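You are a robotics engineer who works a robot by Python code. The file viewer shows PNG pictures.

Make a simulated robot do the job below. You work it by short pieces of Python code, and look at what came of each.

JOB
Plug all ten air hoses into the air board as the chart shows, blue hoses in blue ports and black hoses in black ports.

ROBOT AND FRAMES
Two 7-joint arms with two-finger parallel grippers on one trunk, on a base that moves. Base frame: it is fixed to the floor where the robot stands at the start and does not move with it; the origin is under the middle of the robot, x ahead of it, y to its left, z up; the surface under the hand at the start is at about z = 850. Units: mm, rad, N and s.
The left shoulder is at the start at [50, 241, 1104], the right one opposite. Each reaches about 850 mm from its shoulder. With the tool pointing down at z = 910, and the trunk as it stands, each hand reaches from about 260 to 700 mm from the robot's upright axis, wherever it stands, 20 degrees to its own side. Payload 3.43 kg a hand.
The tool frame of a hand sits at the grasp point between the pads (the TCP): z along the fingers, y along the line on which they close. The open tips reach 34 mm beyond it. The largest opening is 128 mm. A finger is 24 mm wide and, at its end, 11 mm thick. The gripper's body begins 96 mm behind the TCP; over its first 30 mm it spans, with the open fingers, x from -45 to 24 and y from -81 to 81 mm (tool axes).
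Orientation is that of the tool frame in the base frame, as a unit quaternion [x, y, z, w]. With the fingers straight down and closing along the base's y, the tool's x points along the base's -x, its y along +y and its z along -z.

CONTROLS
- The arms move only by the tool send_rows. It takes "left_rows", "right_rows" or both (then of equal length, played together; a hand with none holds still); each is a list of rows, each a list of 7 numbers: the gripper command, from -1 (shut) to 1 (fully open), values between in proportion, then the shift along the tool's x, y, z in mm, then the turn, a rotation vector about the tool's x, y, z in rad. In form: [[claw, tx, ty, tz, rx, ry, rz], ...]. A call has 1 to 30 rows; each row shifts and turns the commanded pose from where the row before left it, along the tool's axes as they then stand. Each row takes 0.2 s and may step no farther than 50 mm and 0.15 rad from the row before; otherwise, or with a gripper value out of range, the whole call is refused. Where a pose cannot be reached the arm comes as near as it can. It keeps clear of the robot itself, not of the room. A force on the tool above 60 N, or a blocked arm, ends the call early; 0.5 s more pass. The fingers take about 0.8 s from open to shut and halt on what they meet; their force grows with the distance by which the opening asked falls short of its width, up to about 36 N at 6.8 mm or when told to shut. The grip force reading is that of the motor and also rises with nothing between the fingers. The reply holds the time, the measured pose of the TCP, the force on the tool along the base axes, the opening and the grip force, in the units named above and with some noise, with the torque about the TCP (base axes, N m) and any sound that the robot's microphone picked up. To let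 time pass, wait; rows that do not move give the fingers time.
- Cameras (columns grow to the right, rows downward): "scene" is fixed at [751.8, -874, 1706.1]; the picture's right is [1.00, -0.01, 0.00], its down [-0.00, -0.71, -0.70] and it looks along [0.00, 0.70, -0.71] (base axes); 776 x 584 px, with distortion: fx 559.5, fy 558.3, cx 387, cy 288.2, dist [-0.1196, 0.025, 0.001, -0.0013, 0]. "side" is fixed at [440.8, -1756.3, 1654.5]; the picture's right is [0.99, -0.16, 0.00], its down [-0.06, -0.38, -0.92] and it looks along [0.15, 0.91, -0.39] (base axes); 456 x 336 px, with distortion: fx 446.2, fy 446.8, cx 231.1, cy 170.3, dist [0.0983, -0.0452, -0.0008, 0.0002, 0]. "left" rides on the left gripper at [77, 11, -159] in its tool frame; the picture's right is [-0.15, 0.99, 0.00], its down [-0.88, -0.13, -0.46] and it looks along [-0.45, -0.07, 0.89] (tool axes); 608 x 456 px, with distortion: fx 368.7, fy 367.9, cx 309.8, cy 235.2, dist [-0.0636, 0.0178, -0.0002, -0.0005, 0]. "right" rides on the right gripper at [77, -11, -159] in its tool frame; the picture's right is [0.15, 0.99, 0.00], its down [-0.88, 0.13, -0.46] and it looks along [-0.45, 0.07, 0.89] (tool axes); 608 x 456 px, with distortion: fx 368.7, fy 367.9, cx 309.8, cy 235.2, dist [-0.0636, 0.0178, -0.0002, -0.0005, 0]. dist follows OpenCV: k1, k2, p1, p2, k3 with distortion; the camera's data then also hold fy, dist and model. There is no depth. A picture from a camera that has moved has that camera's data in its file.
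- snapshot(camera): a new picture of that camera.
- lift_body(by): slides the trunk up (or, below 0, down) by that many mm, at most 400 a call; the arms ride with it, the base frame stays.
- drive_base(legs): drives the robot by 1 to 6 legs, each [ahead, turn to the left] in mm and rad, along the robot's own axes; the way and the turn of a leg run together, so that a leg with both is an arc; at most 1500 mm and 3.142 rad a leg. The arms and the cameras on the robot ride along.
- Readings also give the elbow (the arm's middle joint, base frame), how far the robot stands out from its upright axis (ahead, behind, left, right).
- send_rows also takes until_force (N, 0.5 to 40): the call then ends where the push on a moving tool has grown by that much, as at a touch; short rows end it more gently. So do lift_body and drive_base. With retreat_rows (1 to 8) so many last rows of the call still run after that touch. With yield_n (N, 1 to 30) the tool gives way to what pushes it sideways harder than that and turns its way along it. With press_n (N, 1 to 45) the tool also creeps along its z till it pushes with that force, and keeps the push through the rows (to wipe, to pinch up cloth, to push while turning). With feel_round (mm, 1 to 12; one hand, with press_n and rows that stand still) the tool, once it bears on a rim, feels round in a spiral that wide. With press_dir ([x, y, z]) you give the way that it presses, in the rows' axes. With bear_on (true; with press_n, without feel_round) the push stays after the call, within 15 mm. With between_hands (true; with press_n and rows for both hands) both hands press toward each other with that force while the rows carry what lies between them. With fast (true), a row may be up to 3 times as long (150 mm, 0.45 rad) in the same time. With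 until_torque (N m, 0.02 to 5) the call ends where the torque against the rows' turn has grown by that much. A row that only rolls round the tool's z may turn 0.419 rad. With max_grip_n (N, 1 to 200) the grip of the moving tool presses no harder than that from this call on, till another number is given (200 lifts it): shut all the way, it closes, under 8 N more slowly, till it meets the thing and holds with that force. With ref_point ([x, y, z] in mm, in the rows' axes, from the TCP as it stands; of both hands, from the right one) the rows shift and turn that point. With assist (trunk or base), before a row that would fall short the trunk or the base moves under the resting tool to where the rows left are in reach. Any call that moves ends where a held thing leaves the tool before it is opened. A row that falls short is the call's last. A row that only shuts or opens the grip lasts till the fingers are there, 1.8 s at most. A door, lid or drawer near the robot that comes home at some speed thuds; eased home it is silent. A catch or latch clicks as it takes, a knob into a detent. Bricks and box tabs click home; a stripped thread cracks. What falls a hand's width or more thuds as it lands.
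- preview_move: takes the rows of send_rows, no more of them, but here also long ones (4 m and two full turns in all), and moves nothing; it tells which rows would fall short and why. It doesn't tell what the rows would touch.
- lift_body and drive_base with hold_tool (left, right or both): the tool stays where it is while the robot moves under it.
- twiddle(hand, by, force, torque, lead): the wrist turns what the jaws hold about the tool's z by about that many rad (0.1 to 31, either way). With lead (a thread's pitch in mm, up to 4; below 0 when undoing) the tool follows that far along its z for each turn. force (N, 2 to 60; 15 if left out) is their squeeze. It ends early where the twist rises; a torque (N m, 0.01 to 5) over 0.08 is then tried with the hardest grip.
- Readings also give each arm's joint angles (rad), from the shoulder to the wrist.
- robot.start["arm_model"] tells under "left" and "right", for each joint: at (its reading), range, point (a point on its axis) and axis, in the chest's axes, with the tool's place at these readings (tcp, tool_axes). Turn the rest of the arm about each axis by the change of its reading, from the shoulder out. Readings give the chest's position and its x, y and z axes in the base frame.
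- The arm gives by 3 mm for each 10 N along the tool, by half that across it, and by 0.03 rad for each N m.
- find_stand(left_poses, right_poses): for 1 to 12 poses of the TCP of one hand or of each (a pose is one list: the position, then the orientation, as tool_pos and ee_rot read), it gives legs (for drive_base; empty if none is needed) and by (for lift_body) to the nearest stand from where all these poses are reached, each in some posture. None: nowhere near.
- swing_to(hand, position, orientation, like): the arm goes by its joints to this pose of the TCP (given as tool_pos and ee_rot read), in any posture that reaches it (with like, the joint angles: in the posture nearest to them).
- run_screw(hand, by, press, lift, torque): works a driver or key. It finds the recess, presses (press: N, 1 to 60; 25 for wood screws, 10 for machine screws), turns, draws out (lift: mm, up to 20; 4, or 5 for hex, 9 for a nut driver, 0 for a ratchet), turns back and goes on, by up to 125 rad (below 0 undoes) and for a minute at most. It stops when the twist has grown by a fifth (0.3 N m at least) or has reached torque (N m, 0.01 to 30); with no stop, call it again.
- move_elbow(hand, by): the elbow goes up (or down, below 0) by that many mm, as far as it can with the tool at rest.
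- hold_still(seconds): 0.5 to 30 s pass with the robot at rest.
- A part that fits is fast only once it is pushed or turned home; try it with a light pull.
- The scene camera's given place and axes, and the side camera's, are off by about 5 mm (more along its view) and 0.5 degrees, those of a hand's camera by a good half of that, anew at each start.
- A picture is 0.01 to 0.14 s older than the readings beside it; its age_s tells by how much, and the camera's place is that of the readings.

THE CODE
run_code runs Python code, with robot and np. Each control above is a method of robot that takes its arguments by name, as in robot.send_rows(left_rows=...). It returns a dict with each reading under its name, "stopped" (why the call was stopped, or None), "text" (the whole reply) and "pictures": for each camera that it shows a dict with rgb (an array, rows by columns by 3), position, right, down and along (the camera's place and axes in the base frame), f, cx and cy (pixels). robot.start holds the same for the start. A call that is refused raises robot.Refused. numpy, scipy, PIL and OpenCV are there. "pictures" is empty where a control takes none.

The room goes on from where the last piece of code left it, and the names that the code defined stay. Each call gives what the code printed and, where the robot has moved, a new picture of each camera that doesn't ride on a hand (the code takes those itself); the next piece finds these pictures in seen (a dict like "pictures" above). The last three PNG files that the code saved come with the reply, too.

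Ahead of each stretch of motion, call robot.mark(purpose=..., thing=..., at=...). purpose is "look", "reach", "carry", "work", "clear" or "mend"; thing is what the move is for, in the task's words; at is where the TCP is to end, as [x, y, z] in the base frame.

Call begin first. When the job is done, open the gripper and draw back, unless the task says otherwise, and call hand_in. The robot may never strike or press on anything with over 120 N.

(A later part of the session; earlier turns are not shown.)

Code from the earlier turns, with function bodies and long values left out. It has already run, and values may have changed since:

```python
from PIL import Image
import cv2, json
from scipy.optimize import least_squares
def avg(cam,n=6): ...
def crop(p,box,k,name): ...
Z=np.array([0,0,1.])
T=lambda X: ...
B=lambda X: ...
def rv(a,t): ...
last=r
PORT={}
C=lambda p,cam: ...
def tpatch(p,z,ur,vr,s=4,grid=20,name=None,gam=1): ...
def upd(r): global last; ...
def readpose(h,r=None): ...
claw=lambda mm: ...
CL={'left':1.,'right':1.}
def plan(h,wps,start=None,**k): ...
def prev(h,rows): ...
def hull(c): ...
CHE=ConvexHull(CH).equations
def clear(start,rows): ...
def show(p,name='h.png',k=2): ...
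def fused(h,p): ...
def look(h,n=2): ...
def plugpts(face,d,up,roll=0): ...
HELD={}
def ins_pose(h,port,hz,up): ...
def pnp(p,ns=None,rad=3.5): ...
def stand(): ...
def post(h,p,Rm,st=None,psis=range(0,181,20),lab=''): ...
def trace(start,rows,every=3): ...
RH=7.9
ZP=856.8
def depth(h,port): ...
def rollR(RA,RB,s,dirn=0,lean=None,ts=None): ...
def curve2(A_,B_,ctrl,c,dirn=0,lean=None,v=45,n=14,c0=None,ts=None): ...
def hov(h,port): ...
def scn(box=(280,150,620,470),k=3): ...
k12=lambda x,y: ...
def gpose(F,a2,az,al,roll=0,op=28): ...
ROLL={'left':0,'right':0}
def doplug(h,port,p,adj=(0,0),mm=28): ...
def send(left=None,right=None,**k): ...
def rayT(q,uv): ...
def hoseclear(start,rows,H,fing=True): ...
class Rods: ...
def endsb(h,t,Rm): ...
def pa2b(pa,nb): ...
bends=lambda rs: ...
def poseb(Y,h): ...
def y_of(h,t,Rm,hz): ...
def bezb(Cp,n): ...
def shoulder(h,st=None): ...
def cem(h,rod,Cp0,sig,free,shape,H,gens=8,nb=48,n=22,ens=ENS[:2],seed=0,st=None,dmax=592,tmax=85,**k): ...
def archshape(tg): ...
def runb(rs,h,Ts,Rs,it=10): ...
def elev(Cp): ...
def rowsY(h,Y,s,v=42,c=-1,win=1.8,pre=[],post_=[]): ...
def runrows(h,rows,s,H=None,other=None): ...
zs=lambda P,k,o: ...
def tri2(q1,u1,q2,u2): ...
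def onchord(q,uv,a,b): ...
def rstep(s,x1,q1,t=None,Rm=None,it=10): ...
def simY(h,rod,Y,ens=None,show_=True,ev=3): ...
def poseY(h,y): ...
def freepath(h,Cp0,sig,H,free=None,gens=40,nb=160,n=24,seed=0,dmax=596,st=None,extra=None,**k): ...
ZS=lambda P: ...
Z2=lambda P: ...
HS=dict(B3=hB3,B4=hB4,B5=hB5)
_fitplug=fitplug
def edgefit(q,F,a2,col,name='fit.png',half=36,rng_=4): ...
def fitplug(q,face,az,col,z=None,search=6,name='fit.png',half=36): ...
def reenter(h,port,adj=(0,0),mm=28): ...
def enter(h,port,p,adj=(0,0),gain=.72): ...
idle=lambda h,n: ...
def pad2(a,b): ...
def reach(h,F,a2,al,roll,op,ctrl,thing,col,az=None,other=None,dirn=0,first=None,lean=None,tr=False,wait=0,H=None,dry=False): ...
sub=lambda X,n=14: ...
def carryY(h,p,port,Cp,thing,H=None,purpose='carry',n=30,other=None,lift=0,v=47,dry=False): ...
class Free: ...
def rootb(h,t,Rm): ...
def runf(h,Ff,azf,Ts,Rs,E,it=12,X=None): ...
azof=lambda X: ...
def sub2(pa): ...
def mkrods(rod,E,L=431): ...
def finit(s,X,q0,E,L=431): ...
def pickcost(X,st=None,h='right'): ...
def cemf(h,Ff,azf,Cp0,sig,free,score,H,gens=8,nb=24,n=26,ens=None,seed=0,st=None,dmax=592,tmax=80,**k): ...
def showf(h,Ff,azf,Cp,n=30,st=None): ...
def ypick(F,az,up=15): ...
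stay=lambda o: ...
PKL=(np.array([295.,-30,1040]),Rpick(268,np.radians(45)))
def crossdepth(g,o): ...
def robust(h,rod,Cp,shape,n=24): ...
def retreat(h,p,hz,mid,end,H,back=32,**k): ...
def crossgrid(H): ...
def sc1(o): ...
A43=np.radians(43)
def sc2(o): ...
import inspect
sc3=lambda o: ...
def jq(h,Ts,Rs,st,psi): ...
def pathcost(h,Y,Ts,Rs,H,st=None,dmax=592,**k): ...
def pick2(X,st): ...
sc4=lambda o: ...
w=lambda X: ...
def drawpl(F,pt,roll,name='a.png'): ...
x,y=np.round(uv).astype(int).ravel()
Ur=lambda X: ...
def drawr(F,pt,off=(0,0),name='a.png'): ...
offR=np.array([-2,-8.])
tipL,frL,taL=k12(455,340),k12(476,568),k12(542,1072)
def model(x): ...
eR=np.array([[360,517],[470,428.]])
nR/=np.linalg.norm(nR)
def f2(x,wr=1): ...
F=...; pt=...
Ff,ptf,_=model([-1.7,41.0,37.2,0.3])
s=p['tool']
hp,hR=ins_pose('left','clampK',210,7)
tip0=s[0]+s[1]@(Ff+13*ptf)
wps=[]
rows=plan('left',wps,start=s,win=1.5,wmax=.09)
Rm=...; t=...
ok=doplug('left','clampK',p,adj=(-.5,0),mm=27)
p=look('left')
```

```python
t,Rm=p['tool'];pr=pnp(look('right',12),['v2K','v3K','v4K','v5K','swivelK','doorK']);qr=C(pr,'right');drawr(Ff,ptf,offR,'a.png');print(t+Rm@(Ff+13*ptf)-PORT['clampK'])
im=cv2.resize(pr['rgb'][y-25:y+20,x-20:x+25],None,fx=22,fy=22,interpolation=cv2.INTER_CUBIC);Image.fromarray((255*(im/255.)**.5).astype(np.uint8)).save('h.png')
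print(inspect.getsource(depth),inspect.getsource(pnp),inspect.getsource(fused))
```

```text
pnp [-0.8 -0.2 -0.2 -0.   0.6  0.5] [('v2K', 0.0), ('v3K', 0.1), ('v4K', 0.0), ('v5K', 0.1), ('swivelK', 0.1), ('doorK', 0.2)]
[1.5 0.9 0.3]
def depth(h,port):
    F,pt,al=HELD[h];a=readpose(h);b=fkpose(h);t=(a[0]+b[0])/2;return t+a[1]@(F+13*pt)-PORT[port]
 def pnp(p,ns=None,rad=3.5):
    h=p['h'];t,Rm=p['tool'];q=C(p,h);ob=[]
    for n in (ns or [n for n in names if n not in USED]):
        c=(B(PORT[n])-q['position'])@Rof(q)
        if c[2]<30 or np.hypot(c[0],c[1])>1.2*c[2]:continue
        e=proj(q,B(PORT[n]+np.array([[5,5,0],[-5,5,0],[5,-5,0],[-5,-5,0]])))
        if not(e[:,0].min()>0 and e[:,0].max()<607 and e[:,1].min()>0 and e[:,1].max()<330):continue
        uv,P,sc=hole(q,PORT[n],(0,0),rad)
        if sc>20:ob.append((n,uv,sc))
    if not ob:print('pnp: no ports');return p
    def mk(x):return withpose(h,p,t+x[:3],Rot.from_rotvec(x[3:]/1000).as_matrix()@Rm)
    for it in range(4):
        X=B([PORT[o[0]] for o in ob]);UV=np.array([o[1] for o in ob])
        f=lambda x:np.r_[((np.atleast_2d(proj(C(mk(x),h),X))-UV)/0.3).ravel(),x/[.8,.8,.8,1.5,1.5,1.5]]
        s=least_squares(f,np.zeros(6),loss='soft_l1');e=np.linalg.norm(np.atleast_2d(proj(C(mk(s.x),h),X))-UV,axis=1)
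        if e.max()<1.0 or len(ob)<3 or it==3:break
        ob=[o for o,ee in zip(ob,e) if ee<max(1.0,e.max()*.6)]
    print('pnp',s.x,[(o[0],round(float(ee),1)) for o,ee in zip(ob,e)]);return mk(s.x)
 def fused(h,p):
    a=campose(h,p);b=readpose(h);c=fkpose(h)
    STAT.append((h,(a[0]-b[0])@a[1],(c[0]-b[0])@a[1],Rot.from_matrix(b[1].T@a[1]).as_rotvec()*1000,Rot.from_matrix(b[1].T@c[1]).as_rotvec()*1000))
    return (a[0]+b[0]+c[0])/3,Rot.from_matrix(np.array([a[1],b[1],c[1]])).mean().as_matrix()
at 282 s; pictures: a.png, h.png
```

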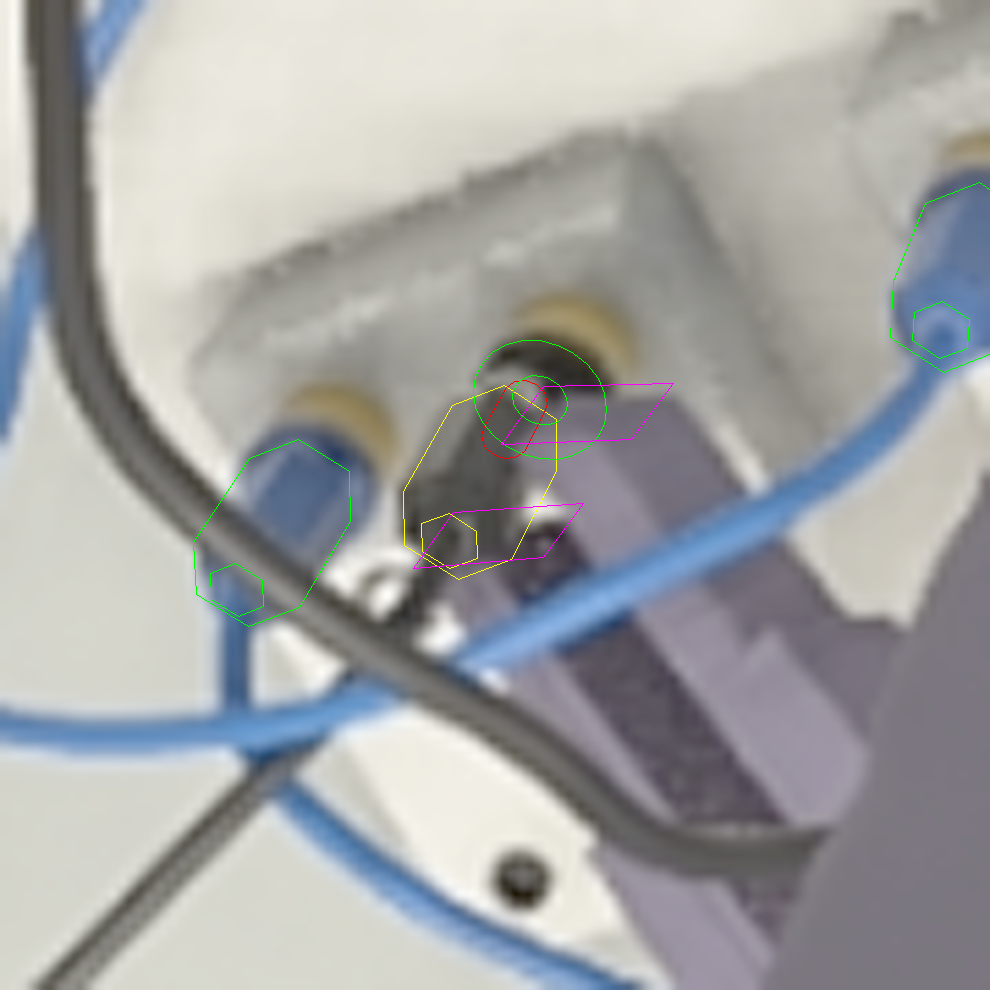

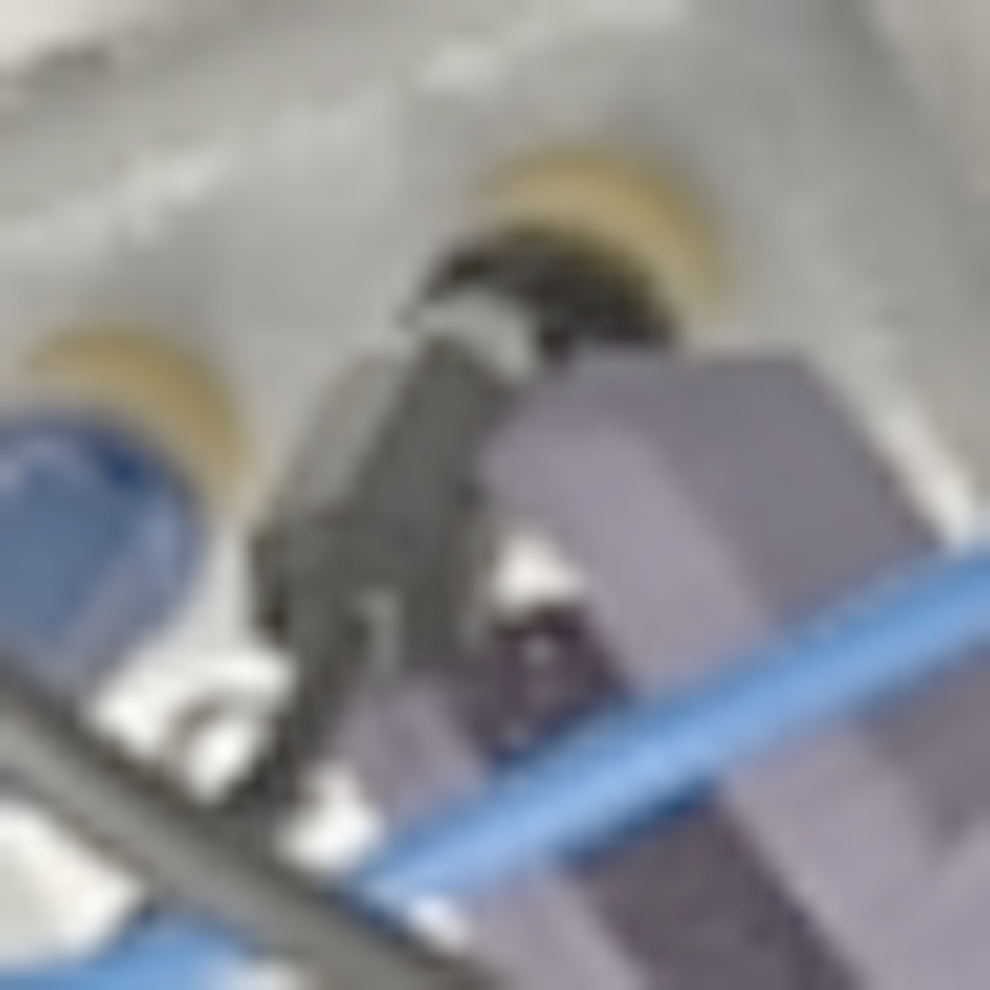

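```python
ok=reenter('left','clampK',adj=(-.9,-.5),mm=27);print(ok)
p=look('left');show(p)
```

```text
pnp: no ports
e [-2.4 -1.4 -0.3]
t 283.8 ["stopped in row 7 (left hand): the force on the tool changed by as much as was asked; the commanded pose now lies on the row's line, as far along as the tool got"]
   left [ 622.1 -231.3  932. ] F [-0.4 -0.2  1. ] open 12.5 q [1.89, -0.15, -2.18, 1.75, -2.28, 1.28, -0.93] elb [ 357.9 -112.  1259.3]
tip-port [-2.   0.  -6.1]
t 285.4 ['heard: snap']
   left [ 622.7 -230.9  924.7] F [-5.4 -1.7 16.1] open 12.5 q [1.86, -0.16, -2.2, 1.74, -2.31, 1.29, -0.91] elb [ 356.  -114.5 1250.7]
tip-port [ -1.    0.7 -13.2] heard snap
pnp: no ports
face-port [-1.5 -0.1  0.1]
t 286.2 []
   left [ 622.4 -231.   926.8] F [ 0.5 -1.6 -5.9] open 12.5 q [1.88, -0.14, -2.18, 1.74, -2.27, 1.27, -0.94] elb [ 354.7 -107.5 1255.7]
pull -5.9 tip-port [ -1.8  -0.4 -12.5]
t 287.9 []
   left [ 623.7 -230.8  927.1] F [0.4 0.8 0.8] open 26.4 q [1.88, -0.14, -2.18, 1.74, -2.27, 1.26, -0.95] elb [ 355.3 -110.6 1256.8]
True
at 288 s; pictures: scene, side, h.png
```

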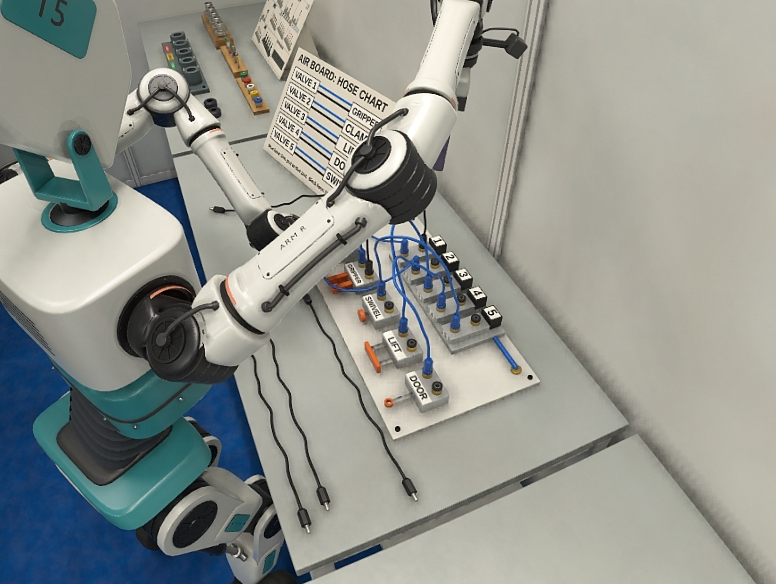

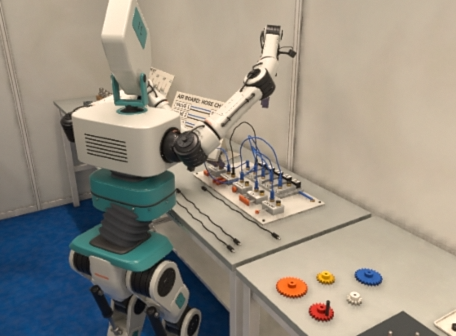

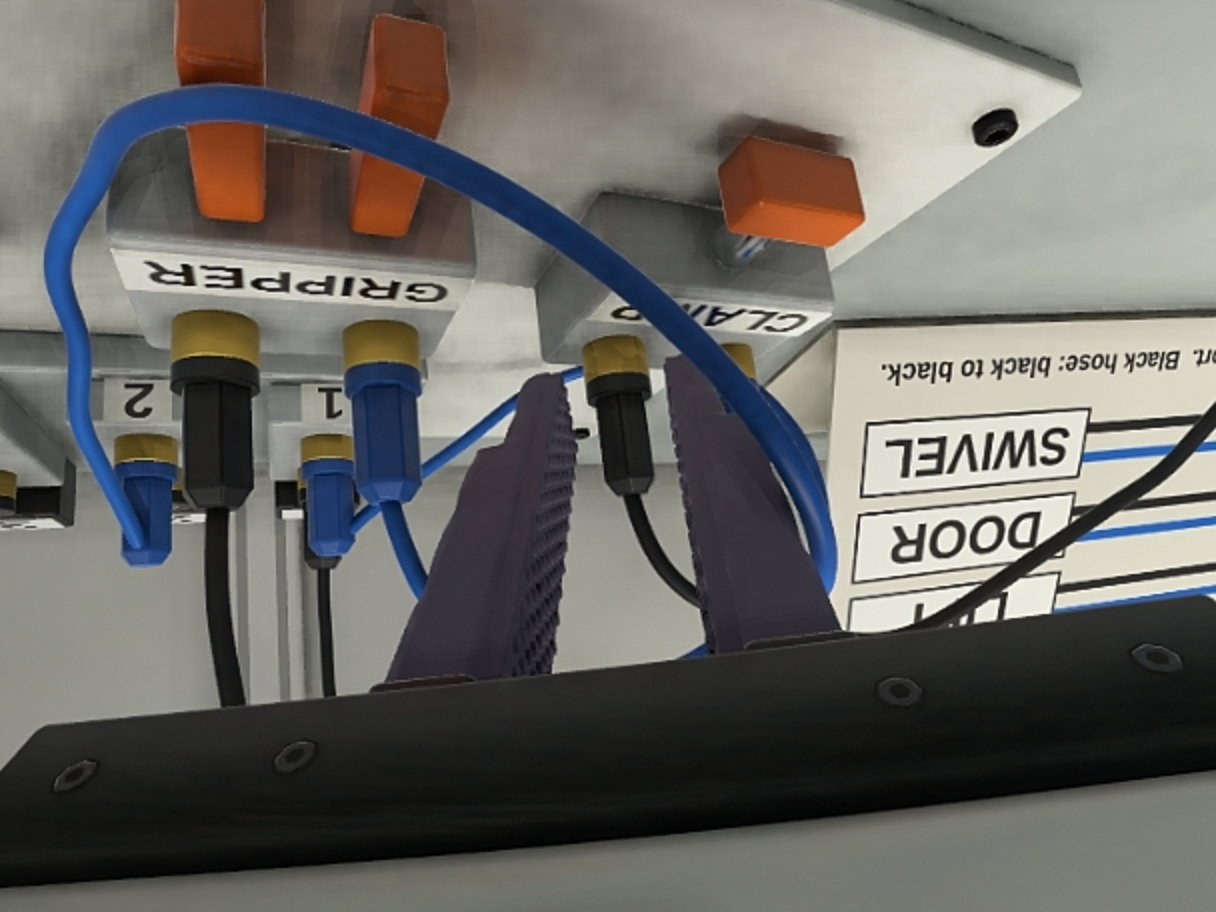

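```python
q=scn(box=(190,150,390,300),k=5)
tpatch(q,856,(320,620),(-140,160),s=3,grid=40,name='a.png')
pr=look('right',8);show(pr,'h.png')
```

```text
at 288 s; pictures: s.png, a.png, h.png
```

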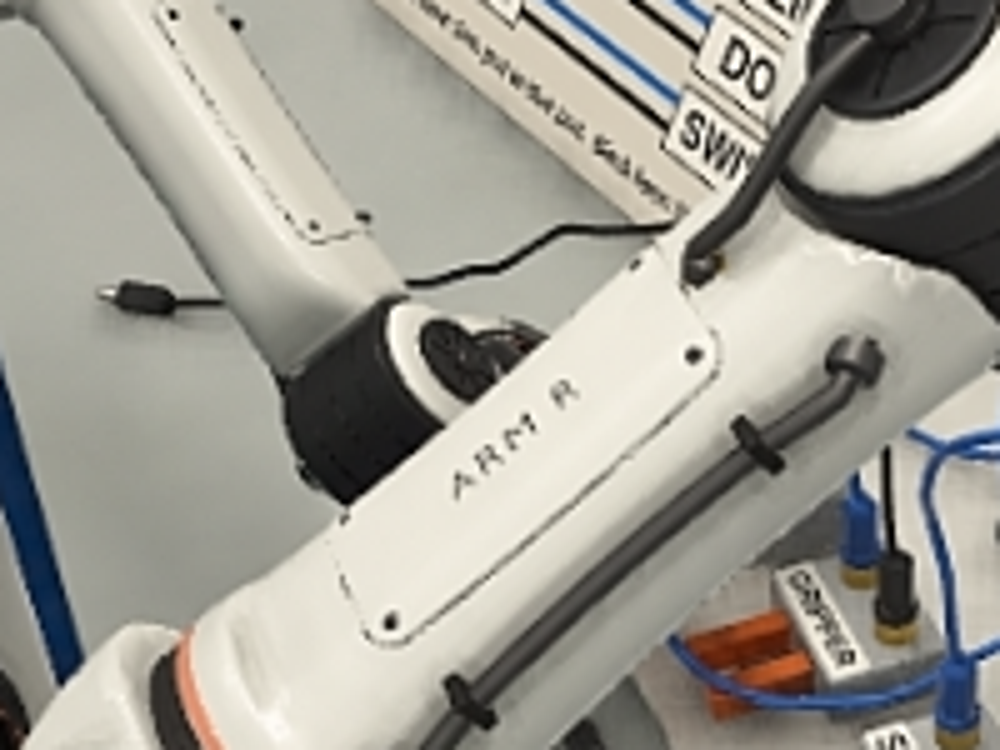

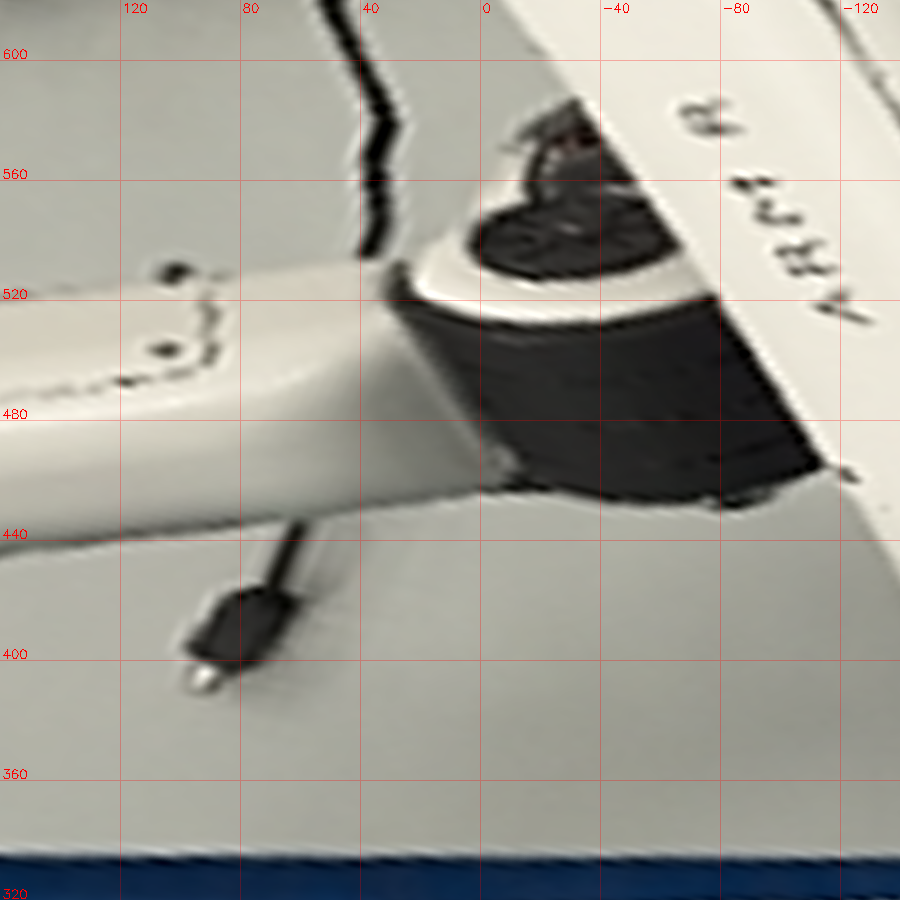

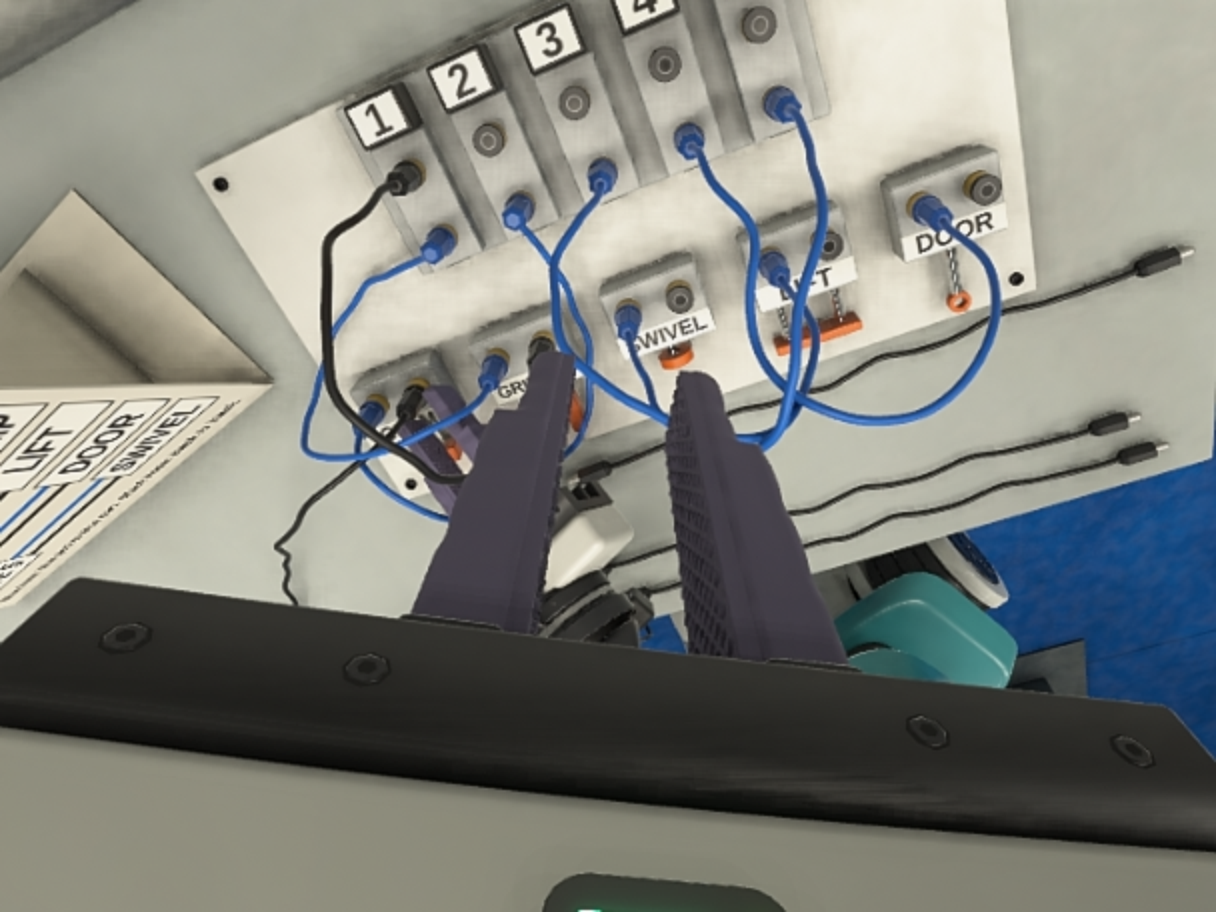

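```python
FK=np.array([402,87,ZP]);FK,aK=_fitplug(q,FK,143,'K',half=16,name='a.png')
st=stand()
for yaw in (40,44,48):
  stn=(st[0],st[1],np.radians(yaw),st[3])
  for az_ in (145,137):
    gp,gR=gpose(FK,145,az_,A43);post('right',gp,gR,stn,psis=(70,100),lab=str((yaw,az_)))
s=p['tool'];A_=(s[0]-s[1][:,2]*45+Z*22,s[1])
wps=[(A_[0],A_[1],CL['left'],26)]+curve2(A_,PKL,[(540,-250,1030),(400,-150,1040)],claw(28),dirn=0)
rowsL=plan('left',wps,start=s,win=1.8,wmax=.145);clear(s,rowsL);hoseclear(s,rowsL,HS);trace(s,rowsL,2);prev('left',rowsL)
t,Rm=readpose('right');c0=np.array([st[0],st[1],0])
for a in (5,10,15,19):
    Rz=rv(Z,np.radians(a));H_=(t+hull(-.5)@Rm.T-c0)@Rz.T+c0;print(a,H_[:,0].max(),H_[:,2].min(),(H_@CHE[:,:3].T+CHE[:,3]).max(1).min())
print({k:v for k,v in last.items() if 'stand' in k or 'out' in k})
```

```text
plug face [400.2  83.2 856.8] az 144.6 score 67
(40, 145) right d 615
(40, 137) right d 592
   psi 70 m 0.21 [1.26, -0.19, -1.36, 0.63, -1.31, 1.05, -1.09] elb [ 505.  -342.4 1089.3]
   psi 100 m 0.21 [1.43, -0.2, -1.83, 0.63, -0.76, 0.91, -1.19] elb [ 511.1 -336.2 1127.6]
(44, 145) right d 599
   psi 70 m 0.24 [1.28, -0.17, -1.33, 0.54, -1.25, 1.16, -1.26] elb [ 505.9 -320.7 1094. ]
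   psi 100 m 0.24 [1.42, -0.17, -1.82, 0.54, -0.7, 1.04, -1.35] elb [ 510.8 -315.7 1125.3]
(44, 137) right d 576
   psi 70 m 0.36 [1.24, -0.05, -1.34, 0.81, -1.37, 1.02, -0.98] elb [ 533.  -345.4 1080.4]
   psi 100 m 0.35 [1.44, -0.05, -1.82, 0.81, -0.82, 0.84, -1.1] elb [ 541.2 -336.7 1132. ]
(48, 145) right d 582
   psi 70 m 0.40 [1.25, -0.0, -1.32, 0.75, -1.3, 1.12, -1.15] elb [ 537.3 -325.7 1083.5]
   psi 100 m 0.40 [1.44, -0.0, -1.81, 0.75, -0.75, 0.95, -1.27] elb [ 544.8 -317.9 1130.5]
(48, 137) right d 560
   psi 70 m 0.49 [1.22, 0.08, -1.33, 0.96, -1.42, 1.0, -0.89] elb [ 555.6 -345.8 1073.5]
   psi 100 m 0.49 [1.46, 0.08, -1.81, 0.96, -0.87, 0.78, -1.02] elb [ 565.5 -334.8 1135.5]
max u 661 min z 902.1 chart 87
hose clearance {'B3': (17, 'f2', 3), 'B4': (150, 'body', 2), 'B5': (118, 'body', 3), 'K5': (53, 'body', 1), 'B2': (-10, 'f1', 4), 'B1': (70, 'body', 1)}
   2 tip [ 632.5 -225.1  927.4] wrist [ 448.8 -330.2 1095.1]
   4 tip [ 605.7 -235.5  963.4] wrist [ 424.7 -328.7 1140.8]
   6 tip [ 569.3 -232.2  988.9] wrist [ 400.4 -282.4 1193.5]
   8 tip [ 528.4 -218.5 1007.1] wrist [ 377.7 -223.9 1231.1]
   10 tip [ 483.7 -196.2 1019.2] wrist [ 356.9 -156.7 1254.3]
   12 tip [ 436.8 -167.  1025.7] wrist [ 338.6  -84.1 1263.2]
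   14 tip [ 389.1 -132.9 1027.1] wrist [ 323.1   -9.7 1258.1]
   16 tip [ 340.8  -94.5 1023.7] wrist [ 310.6   65.3 1239.2]
   18 tip [ 300.3  -59.5 1017.1] wrist [ 302.1  127.5 1211.9]
19 rows: every row is in reach
5 855.0336066596865 1202.0620713944102 213.57545638892333
10 848.3177640439786 1202.0620713944102 168.31414456267706
15 836.2231945541629 1202.0620713944102 151.34161344489843
19 822.735352067346 1202.0620713944102 153.01431747138312
{"left joints allow a turn about the tool's z of": [0.873, -4.538], 'stands out': [610.0, 280.0, 298.0, 430.0]}
at 288 s; pictures: scene, side, a.png
```

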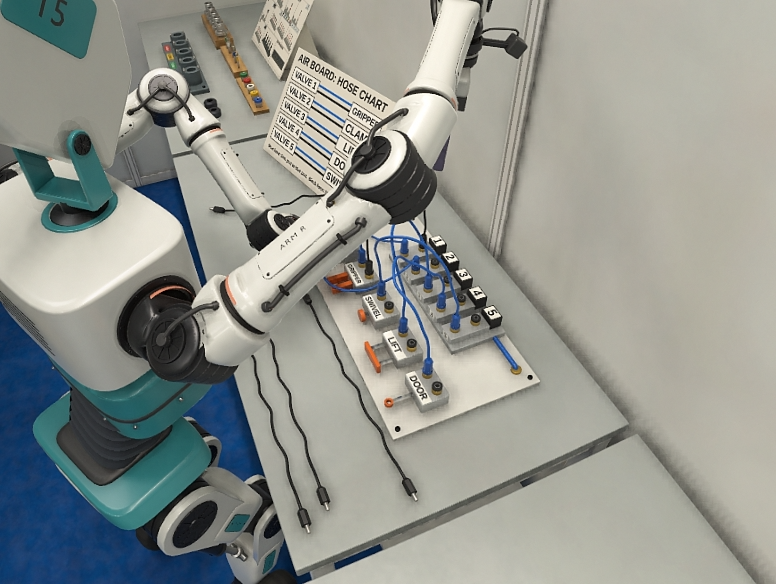

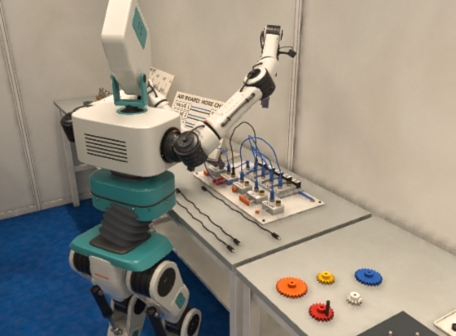

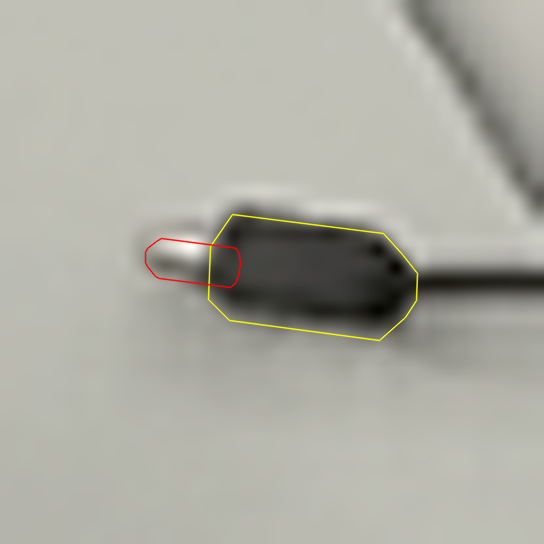

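```python
S=avg('scene',3);crop(S,(20,300,320,584),3,'s.png');sd=avg('side',3);crop(sd,(50,150,250,336),5,'a.png')
A_=(s[0]-s[1][:,2]*26+Z*42,s[1])
wps=[(A_[0],A_[1],CL['left'],24)]+curve2(A_,PKL,[(575,-262,1040),(400,-160,1050)],claw(28),dirn=0)
rowsL=plan('left',wps,start=s,win=1.8,wmax=.145);clear(s,rowsL);hoseclear(s,rowsL,HS);prev('left',rowsL)
```

```text
max u 662 min z 902.5 chart 86
hose clearance {'B3': (9, 'f2', 4), 'B4': (150, 'body', 2), 'B5': (111, 'body', 3), 'K5': (51, 'body', 1), 'B2': (-9, 'f1', 1), 'B1': (69, 'body', 1)}
19 rows: every row is in reach
at 288 s; pictures: scene, side, s.png, a.png
```

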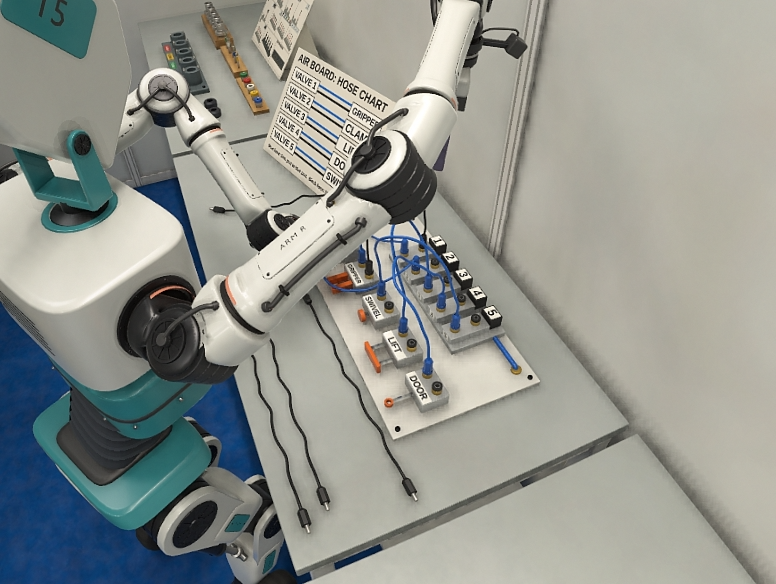

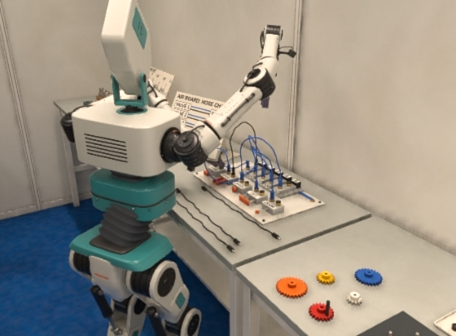

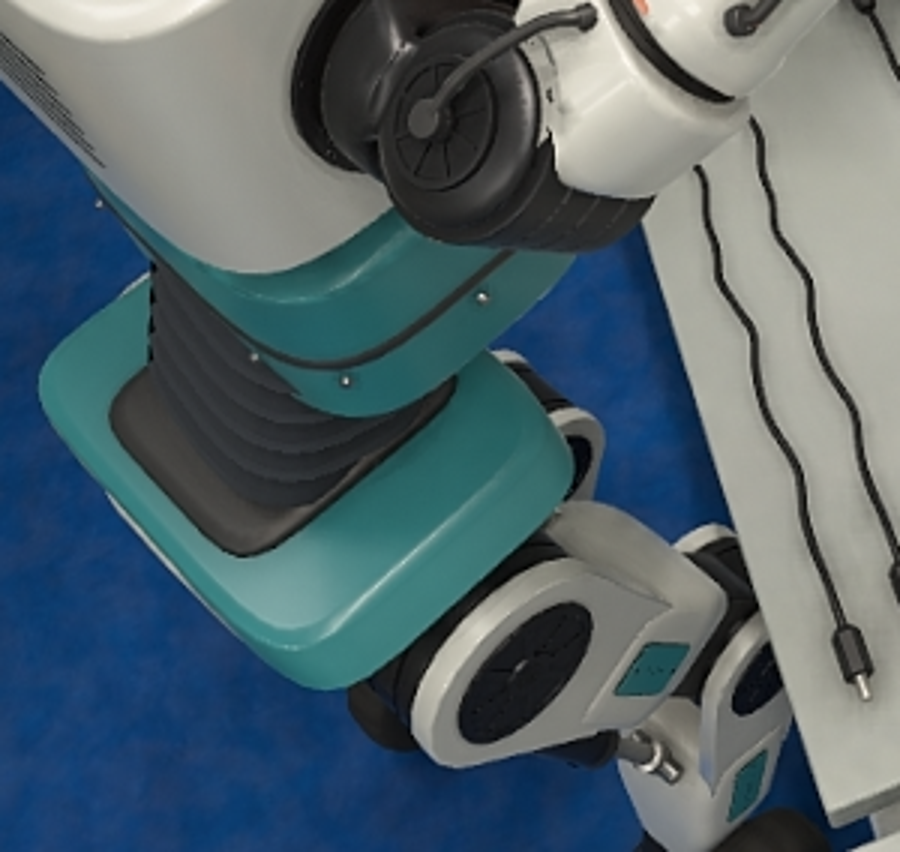

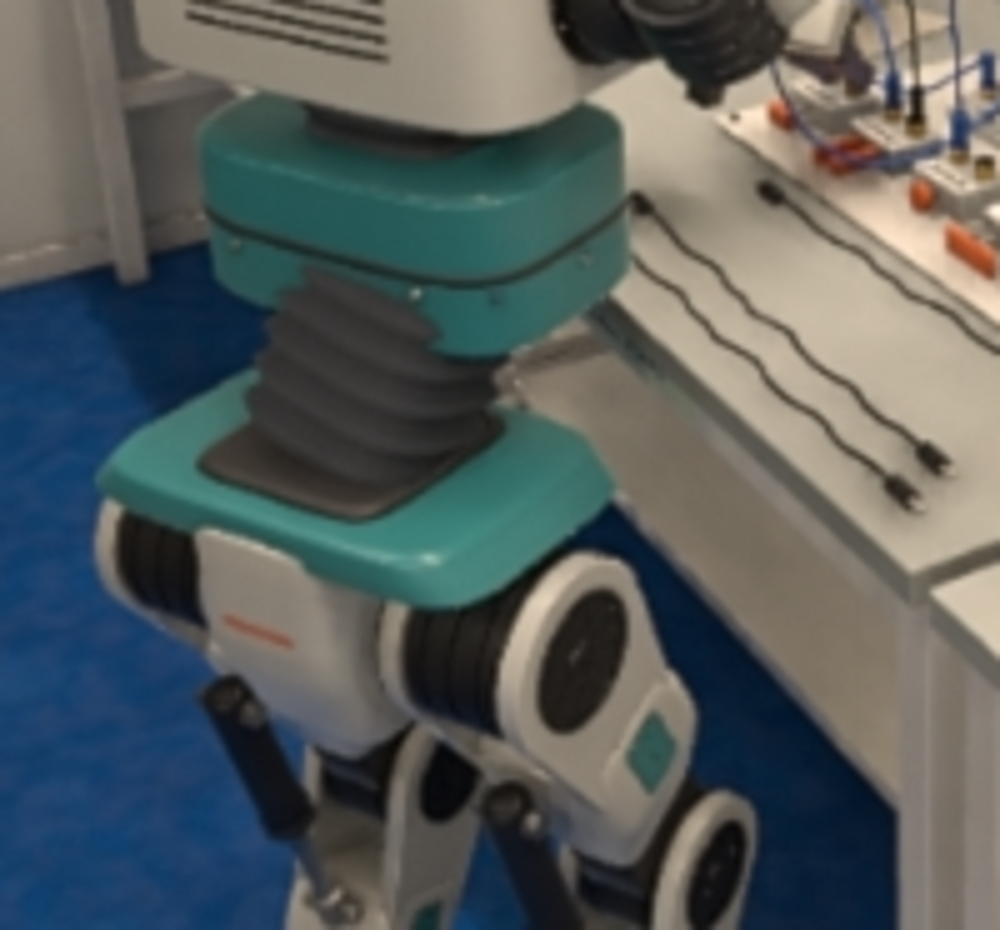

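```python
qs=C(S,'scene'); qd=C(sd,'side')
st=stand();c0=np.array([st[0],st[1],0])
for n,a,b in (('hip corner',(570,490),(612,492)),('hip back',(320,686),(430,607)),('patch',(652,668),(653,753)),('hipjoint',(522,665),(577,655)),('knee',(765,680),(717,875)),('thigh front',(725,620),(697,725)),('screw',(483,297),(585,259))):
    X=tri2(qs,zs(a,3,(20,300)),qd,zs(b,5,(50,150)));X=np.array(X[0] if isinstance(X,tuple) else X);d=X-c0
    print(n,X,'r %.0f ang %.0f'%(np.hypot(*d[:2]),np.degrees(np.arctan2(d[1],d[0]))),'u at +17: %.0f'%((rv(Z,np.radians(17))@d)[0]+c0[0]))
for u_ in (322,335,350):
    for b in ((895,810),(615,505),(915,600)):
        o,d=rayT(qd,zs(b,5,(50,150)));print(u_,b,o+d*(u_-o[0])/d[0])
```

```text
hip corner [ 248.6 -565.   806.2] r 169 ang -51 u at +17: 282
hip back [  94.3 -630.5  810.3] r 201 ang -104 u at +17: 154
patch [ 252.  -598.9  608.9] r 198 ang -56 u at +17: 295
hipjoint [ 190.4 -623.7  732.3] r 195 ang -76 u at +17: 243
knee [ 315.  -565.8  445.6] r 217 ang -37 u at +17: 346
thigh front [ 302.6 -575.   593.7] r 214 ang -41 u at +17: 337
screw [ 248.1 -541.5  976.2] r 151 ang -45 u at +17: 275
322 (895, 810) [ 322.  -814.9  680.3]
322 (615, 505) [ 322.  -401.7  680.3]
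322 (915, 600) [ 322.  -838.2  853.1]
335 (895, 810) [ 335.  -794.1  659.5]
335 (615, 505) [ 335.  -372.1  659.5]
335 (915, 600) [ 335.  -817.9  836. ]
350 (895, 810) [ 350.  -770.1  635.5]
350 (615, 505) [ 350.  -337.9  635.5]
350 (915, 600) [ 350.  -794.5  816.2]
at 288 s; pictures: none, as the robot has not moved
```

```python
robot.mark(purpose='clear',thing='black air hose (clamp)',at=B(PKL[0]).tolist())
r=send(left=rowsL)
robot.mark(purpose='reach',thing='loose plug of the black air hose (clamp)',at=B(gpose(FK,145,139,A43)[0]).tolist())
r=upd(robot.drive_base(legs=[[0,float(np.radians(14))]]));print(r['stopped'],r['text'][:300]);print(stand(),np.degrees(stand()[2]))
q=scn(box=(190,130,530,430),k=3);pr=look('right',8);show(pr,'h.png');pl=look('left',6);show(pl,'a.png')
```

```text
t 292.1 []
   left [ 294.1  -32.2 1039.1] F [ 0.3 -0.5  0.2] open 27.3 q [1.81, 1.36, -1.75, 1.84, -0.73, 1.63, -1.6] elb [  -2.3  101.7 1192.4]
stopped in leg 1: the robot was blocked (the scanner: something stands in the base's way); the commanded pose is now the measured one time: 296.0
left_tool_pos: [208.4, 75.2, 1039.7]
left_ee_rot: [0.807, -0.455, 0.333, 0.176]
left_force: [-1.4, 0.2, 0.7]
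left_ft_torque: [-0.03, 0.01, -0.02]
left_opening: 27.3
left_grip_force: 0.1
left_joint angles: [1.813, 1.361, -1.751, 1.838, -0.735, 1.634, -1.6]
left_elbow: [-116.7, 24.0, 1195.
(np.float64(144.30778384210163), np.float64(-434.7200749017479), np.float64(0.6854639622005789), np.float64(1178.0)) 39.27419204240817
at 296 s; pictures: scene, side, s.png, h.png, a.png
```

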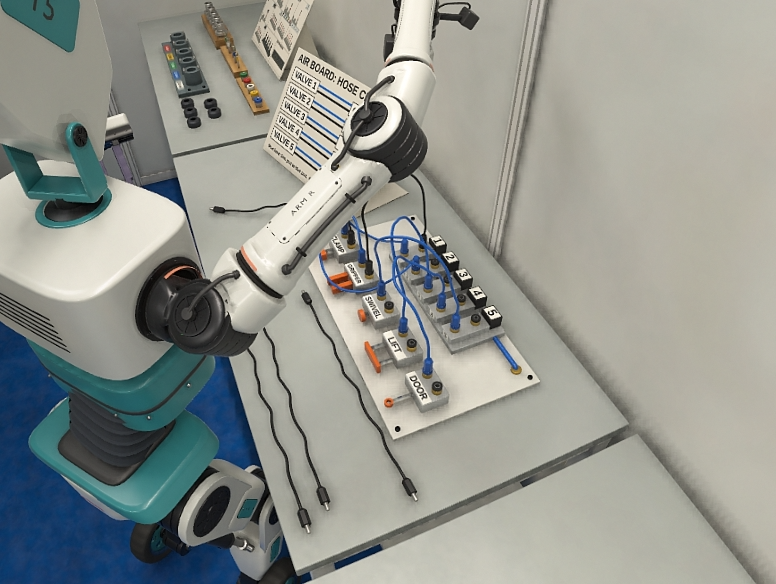

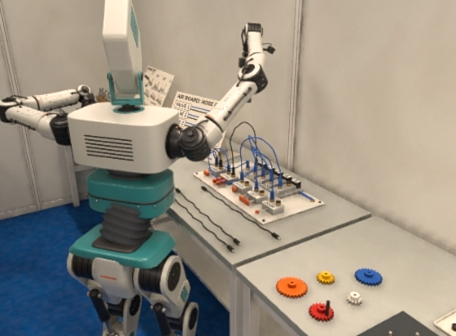

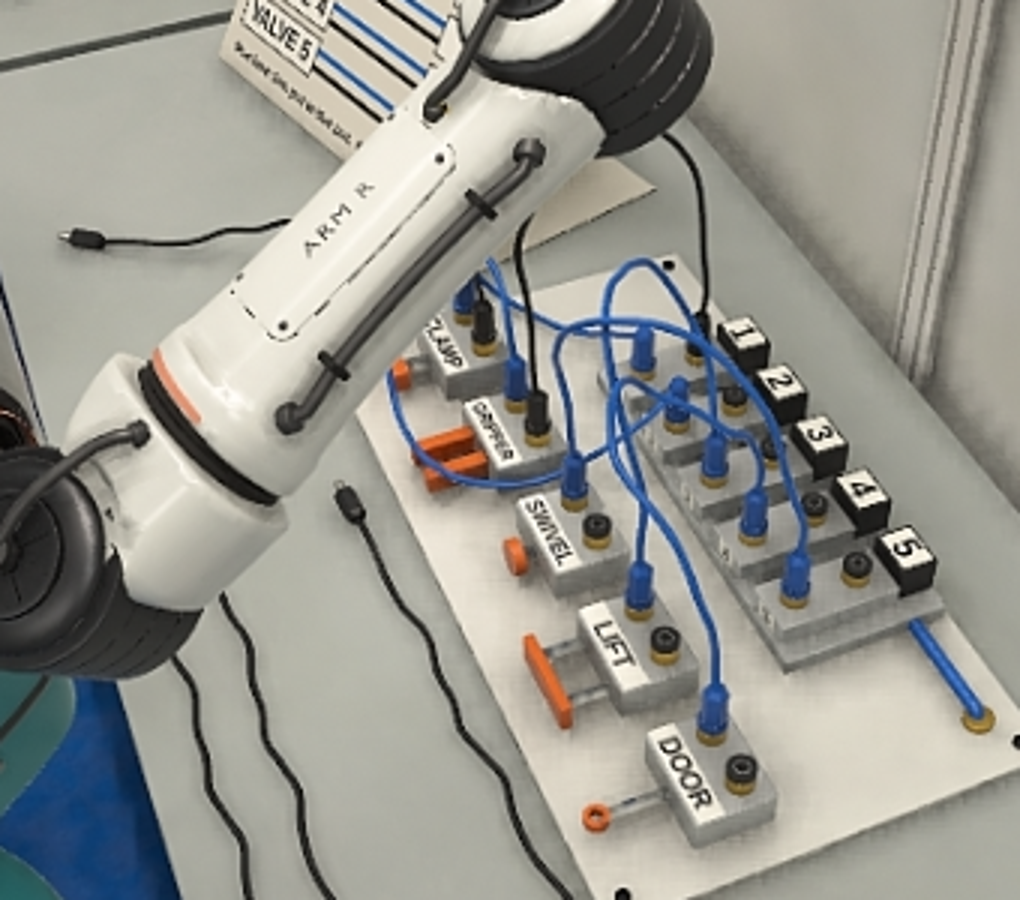

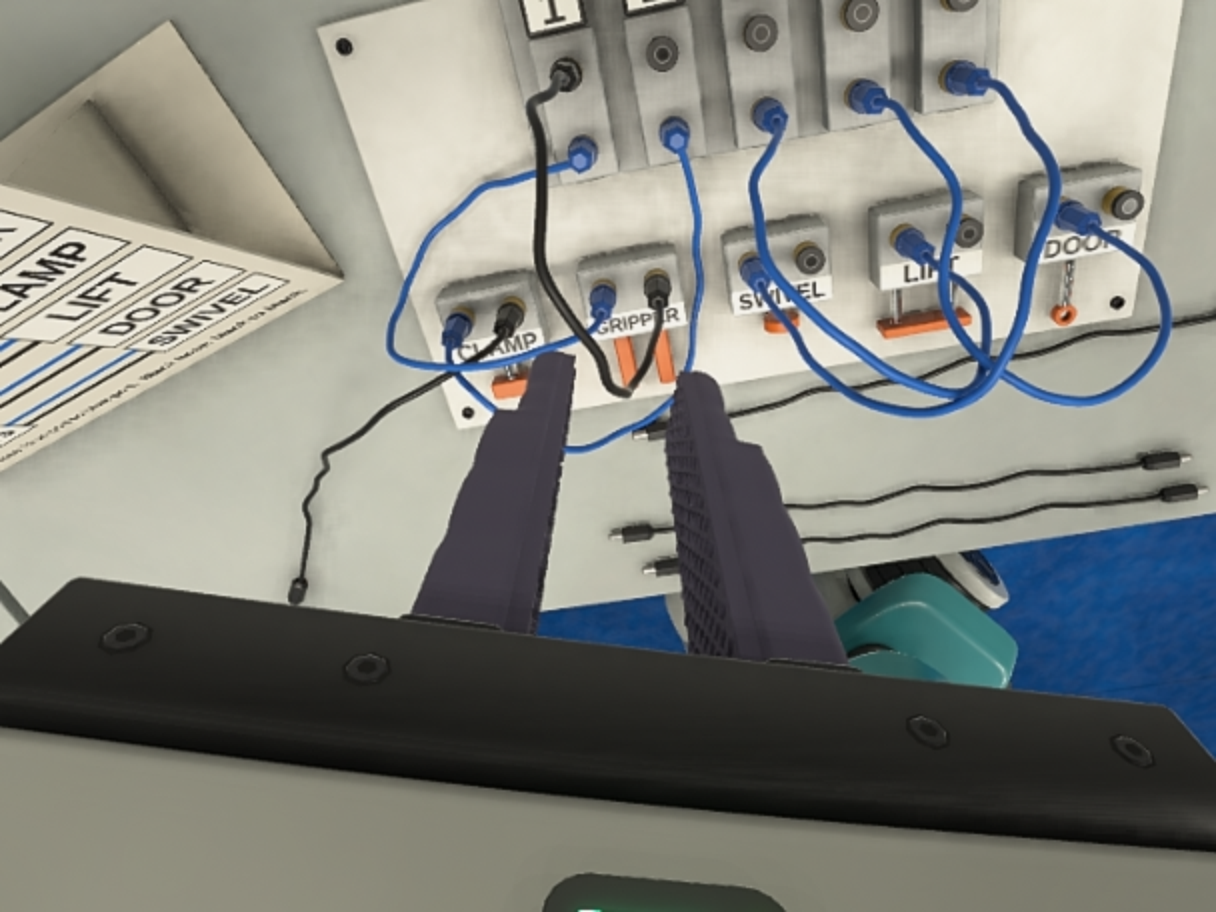

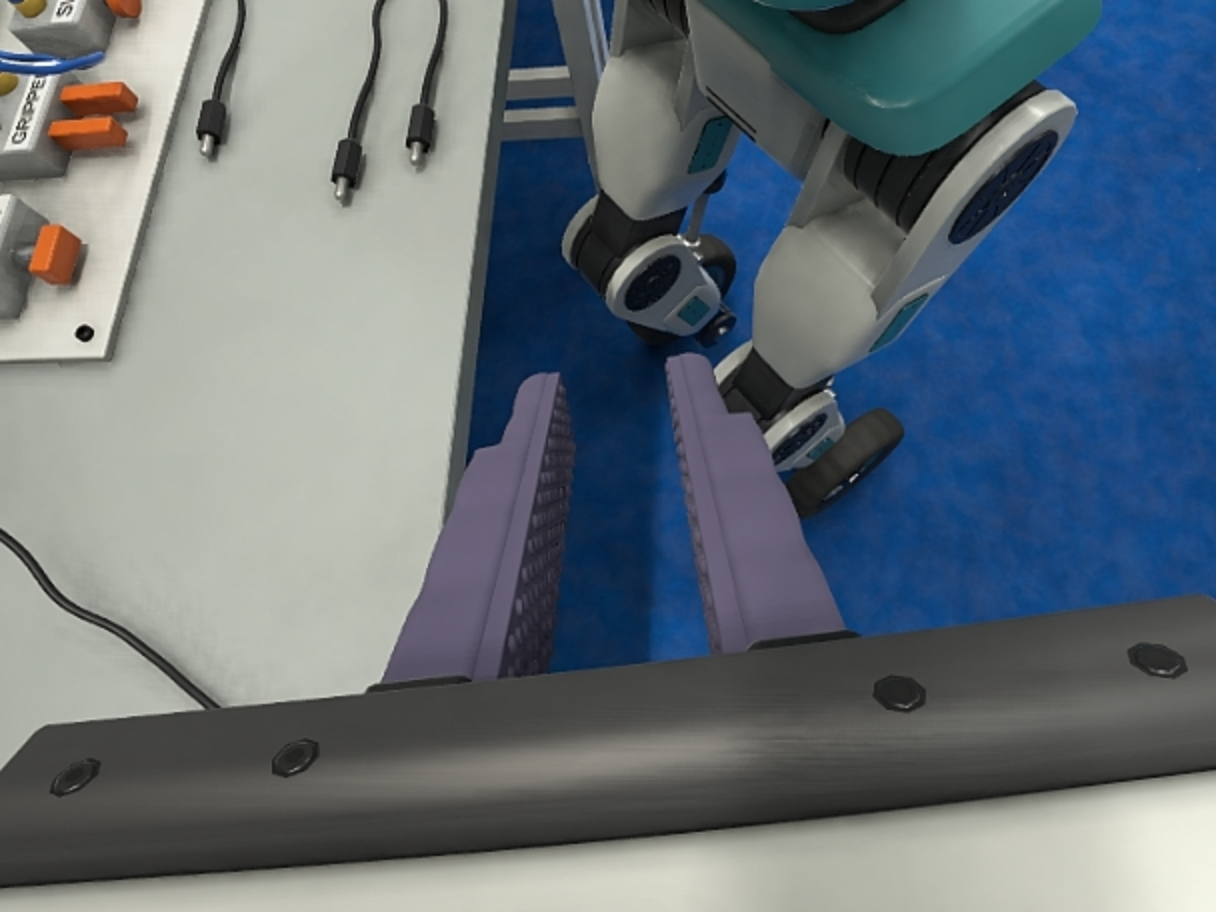

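```python
FK,aK=_fitplug(q,FK,144,'K',half=16,name=None)
for al in (43,38):
  for az_ in (140,136):
    gp,gR=gpose(FK,aK,az_,np.radians(al));post('right',gp,gR,psis=(70,100),lab=str((al,az_)))
pr=pnp(pr,['v2K','v3K','v4K','swivelK','doorK','liftK']);qr=C(pr,'right');qs=q
ql=C(pl,'left')
sd=avg('side',4);qd=C(sd,'side');crop(sd,(180,105,300,205),8,'a.png')
print(T(qr['position']))
```

```text
plug face [400.2  83.  856.8] az 144.9 score 67
(43, 140) right d 603
   psi 70 m 0.12 [1.28, -0.28, -1.36, 0.47, -1.25, 1.11, -1.23] elb [ 487.3 -330.6 1098.6]
   psi 100 m 0.12 [1.4, -0.28, -1.83, 0.47, -0.71, 1.01, -1.31] elb [ 491.4 -326.4 1124.4]
(43, 136) right d 592
   psi 70 m 0.20 [1.26, -0.2, -1.37, 0.64, -1.32, 1.04, -1.07] elb [ 505.5 -345.  1089.9]
   psi 100 m 0.19 [1.42, -0.21, -1.83, 0.64, -0.77, 0.89, -1.17] elb [ 511.7 -338.6 1128.7]
(38, 140) right d 605
   psi 70 m 0.07 [1.31, -0.34, -1.35, 0.41, -1.34, 1.16, -1.18] elb [ 474.5 -320.6 1108.7]
   psi 100 m 0.06 [1.42, -0.34, -1.83, 0.41, -0.8, 1.06, -1.24] elb [ 477.6 -317.6 1130.4]
(38, 136) right d 595
   psi 70 m 0.14 [1.29, -0.26, -1.36, 0.59, -1.4, 1.09, -1.02] elb [ 493.9 -334.2 1099.8]
   psi 100 m 0.14 [1.44, -0.26, -1.82, 0.59, -0.86, 0.95, -1.09] elb [ 499.  -329.1 1134.9]
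pnp [-1.2 -0.4 -0.2 -0.2  0.7  0.2] [('v2K', 0.1), ('v3K', 0.2), ('v4K', 0.0), ('swivelK', 0.0), ('liftK', 0.2)]
[ 816.  -330.9 1389.5]
at 296 s; pictures: a.png
```

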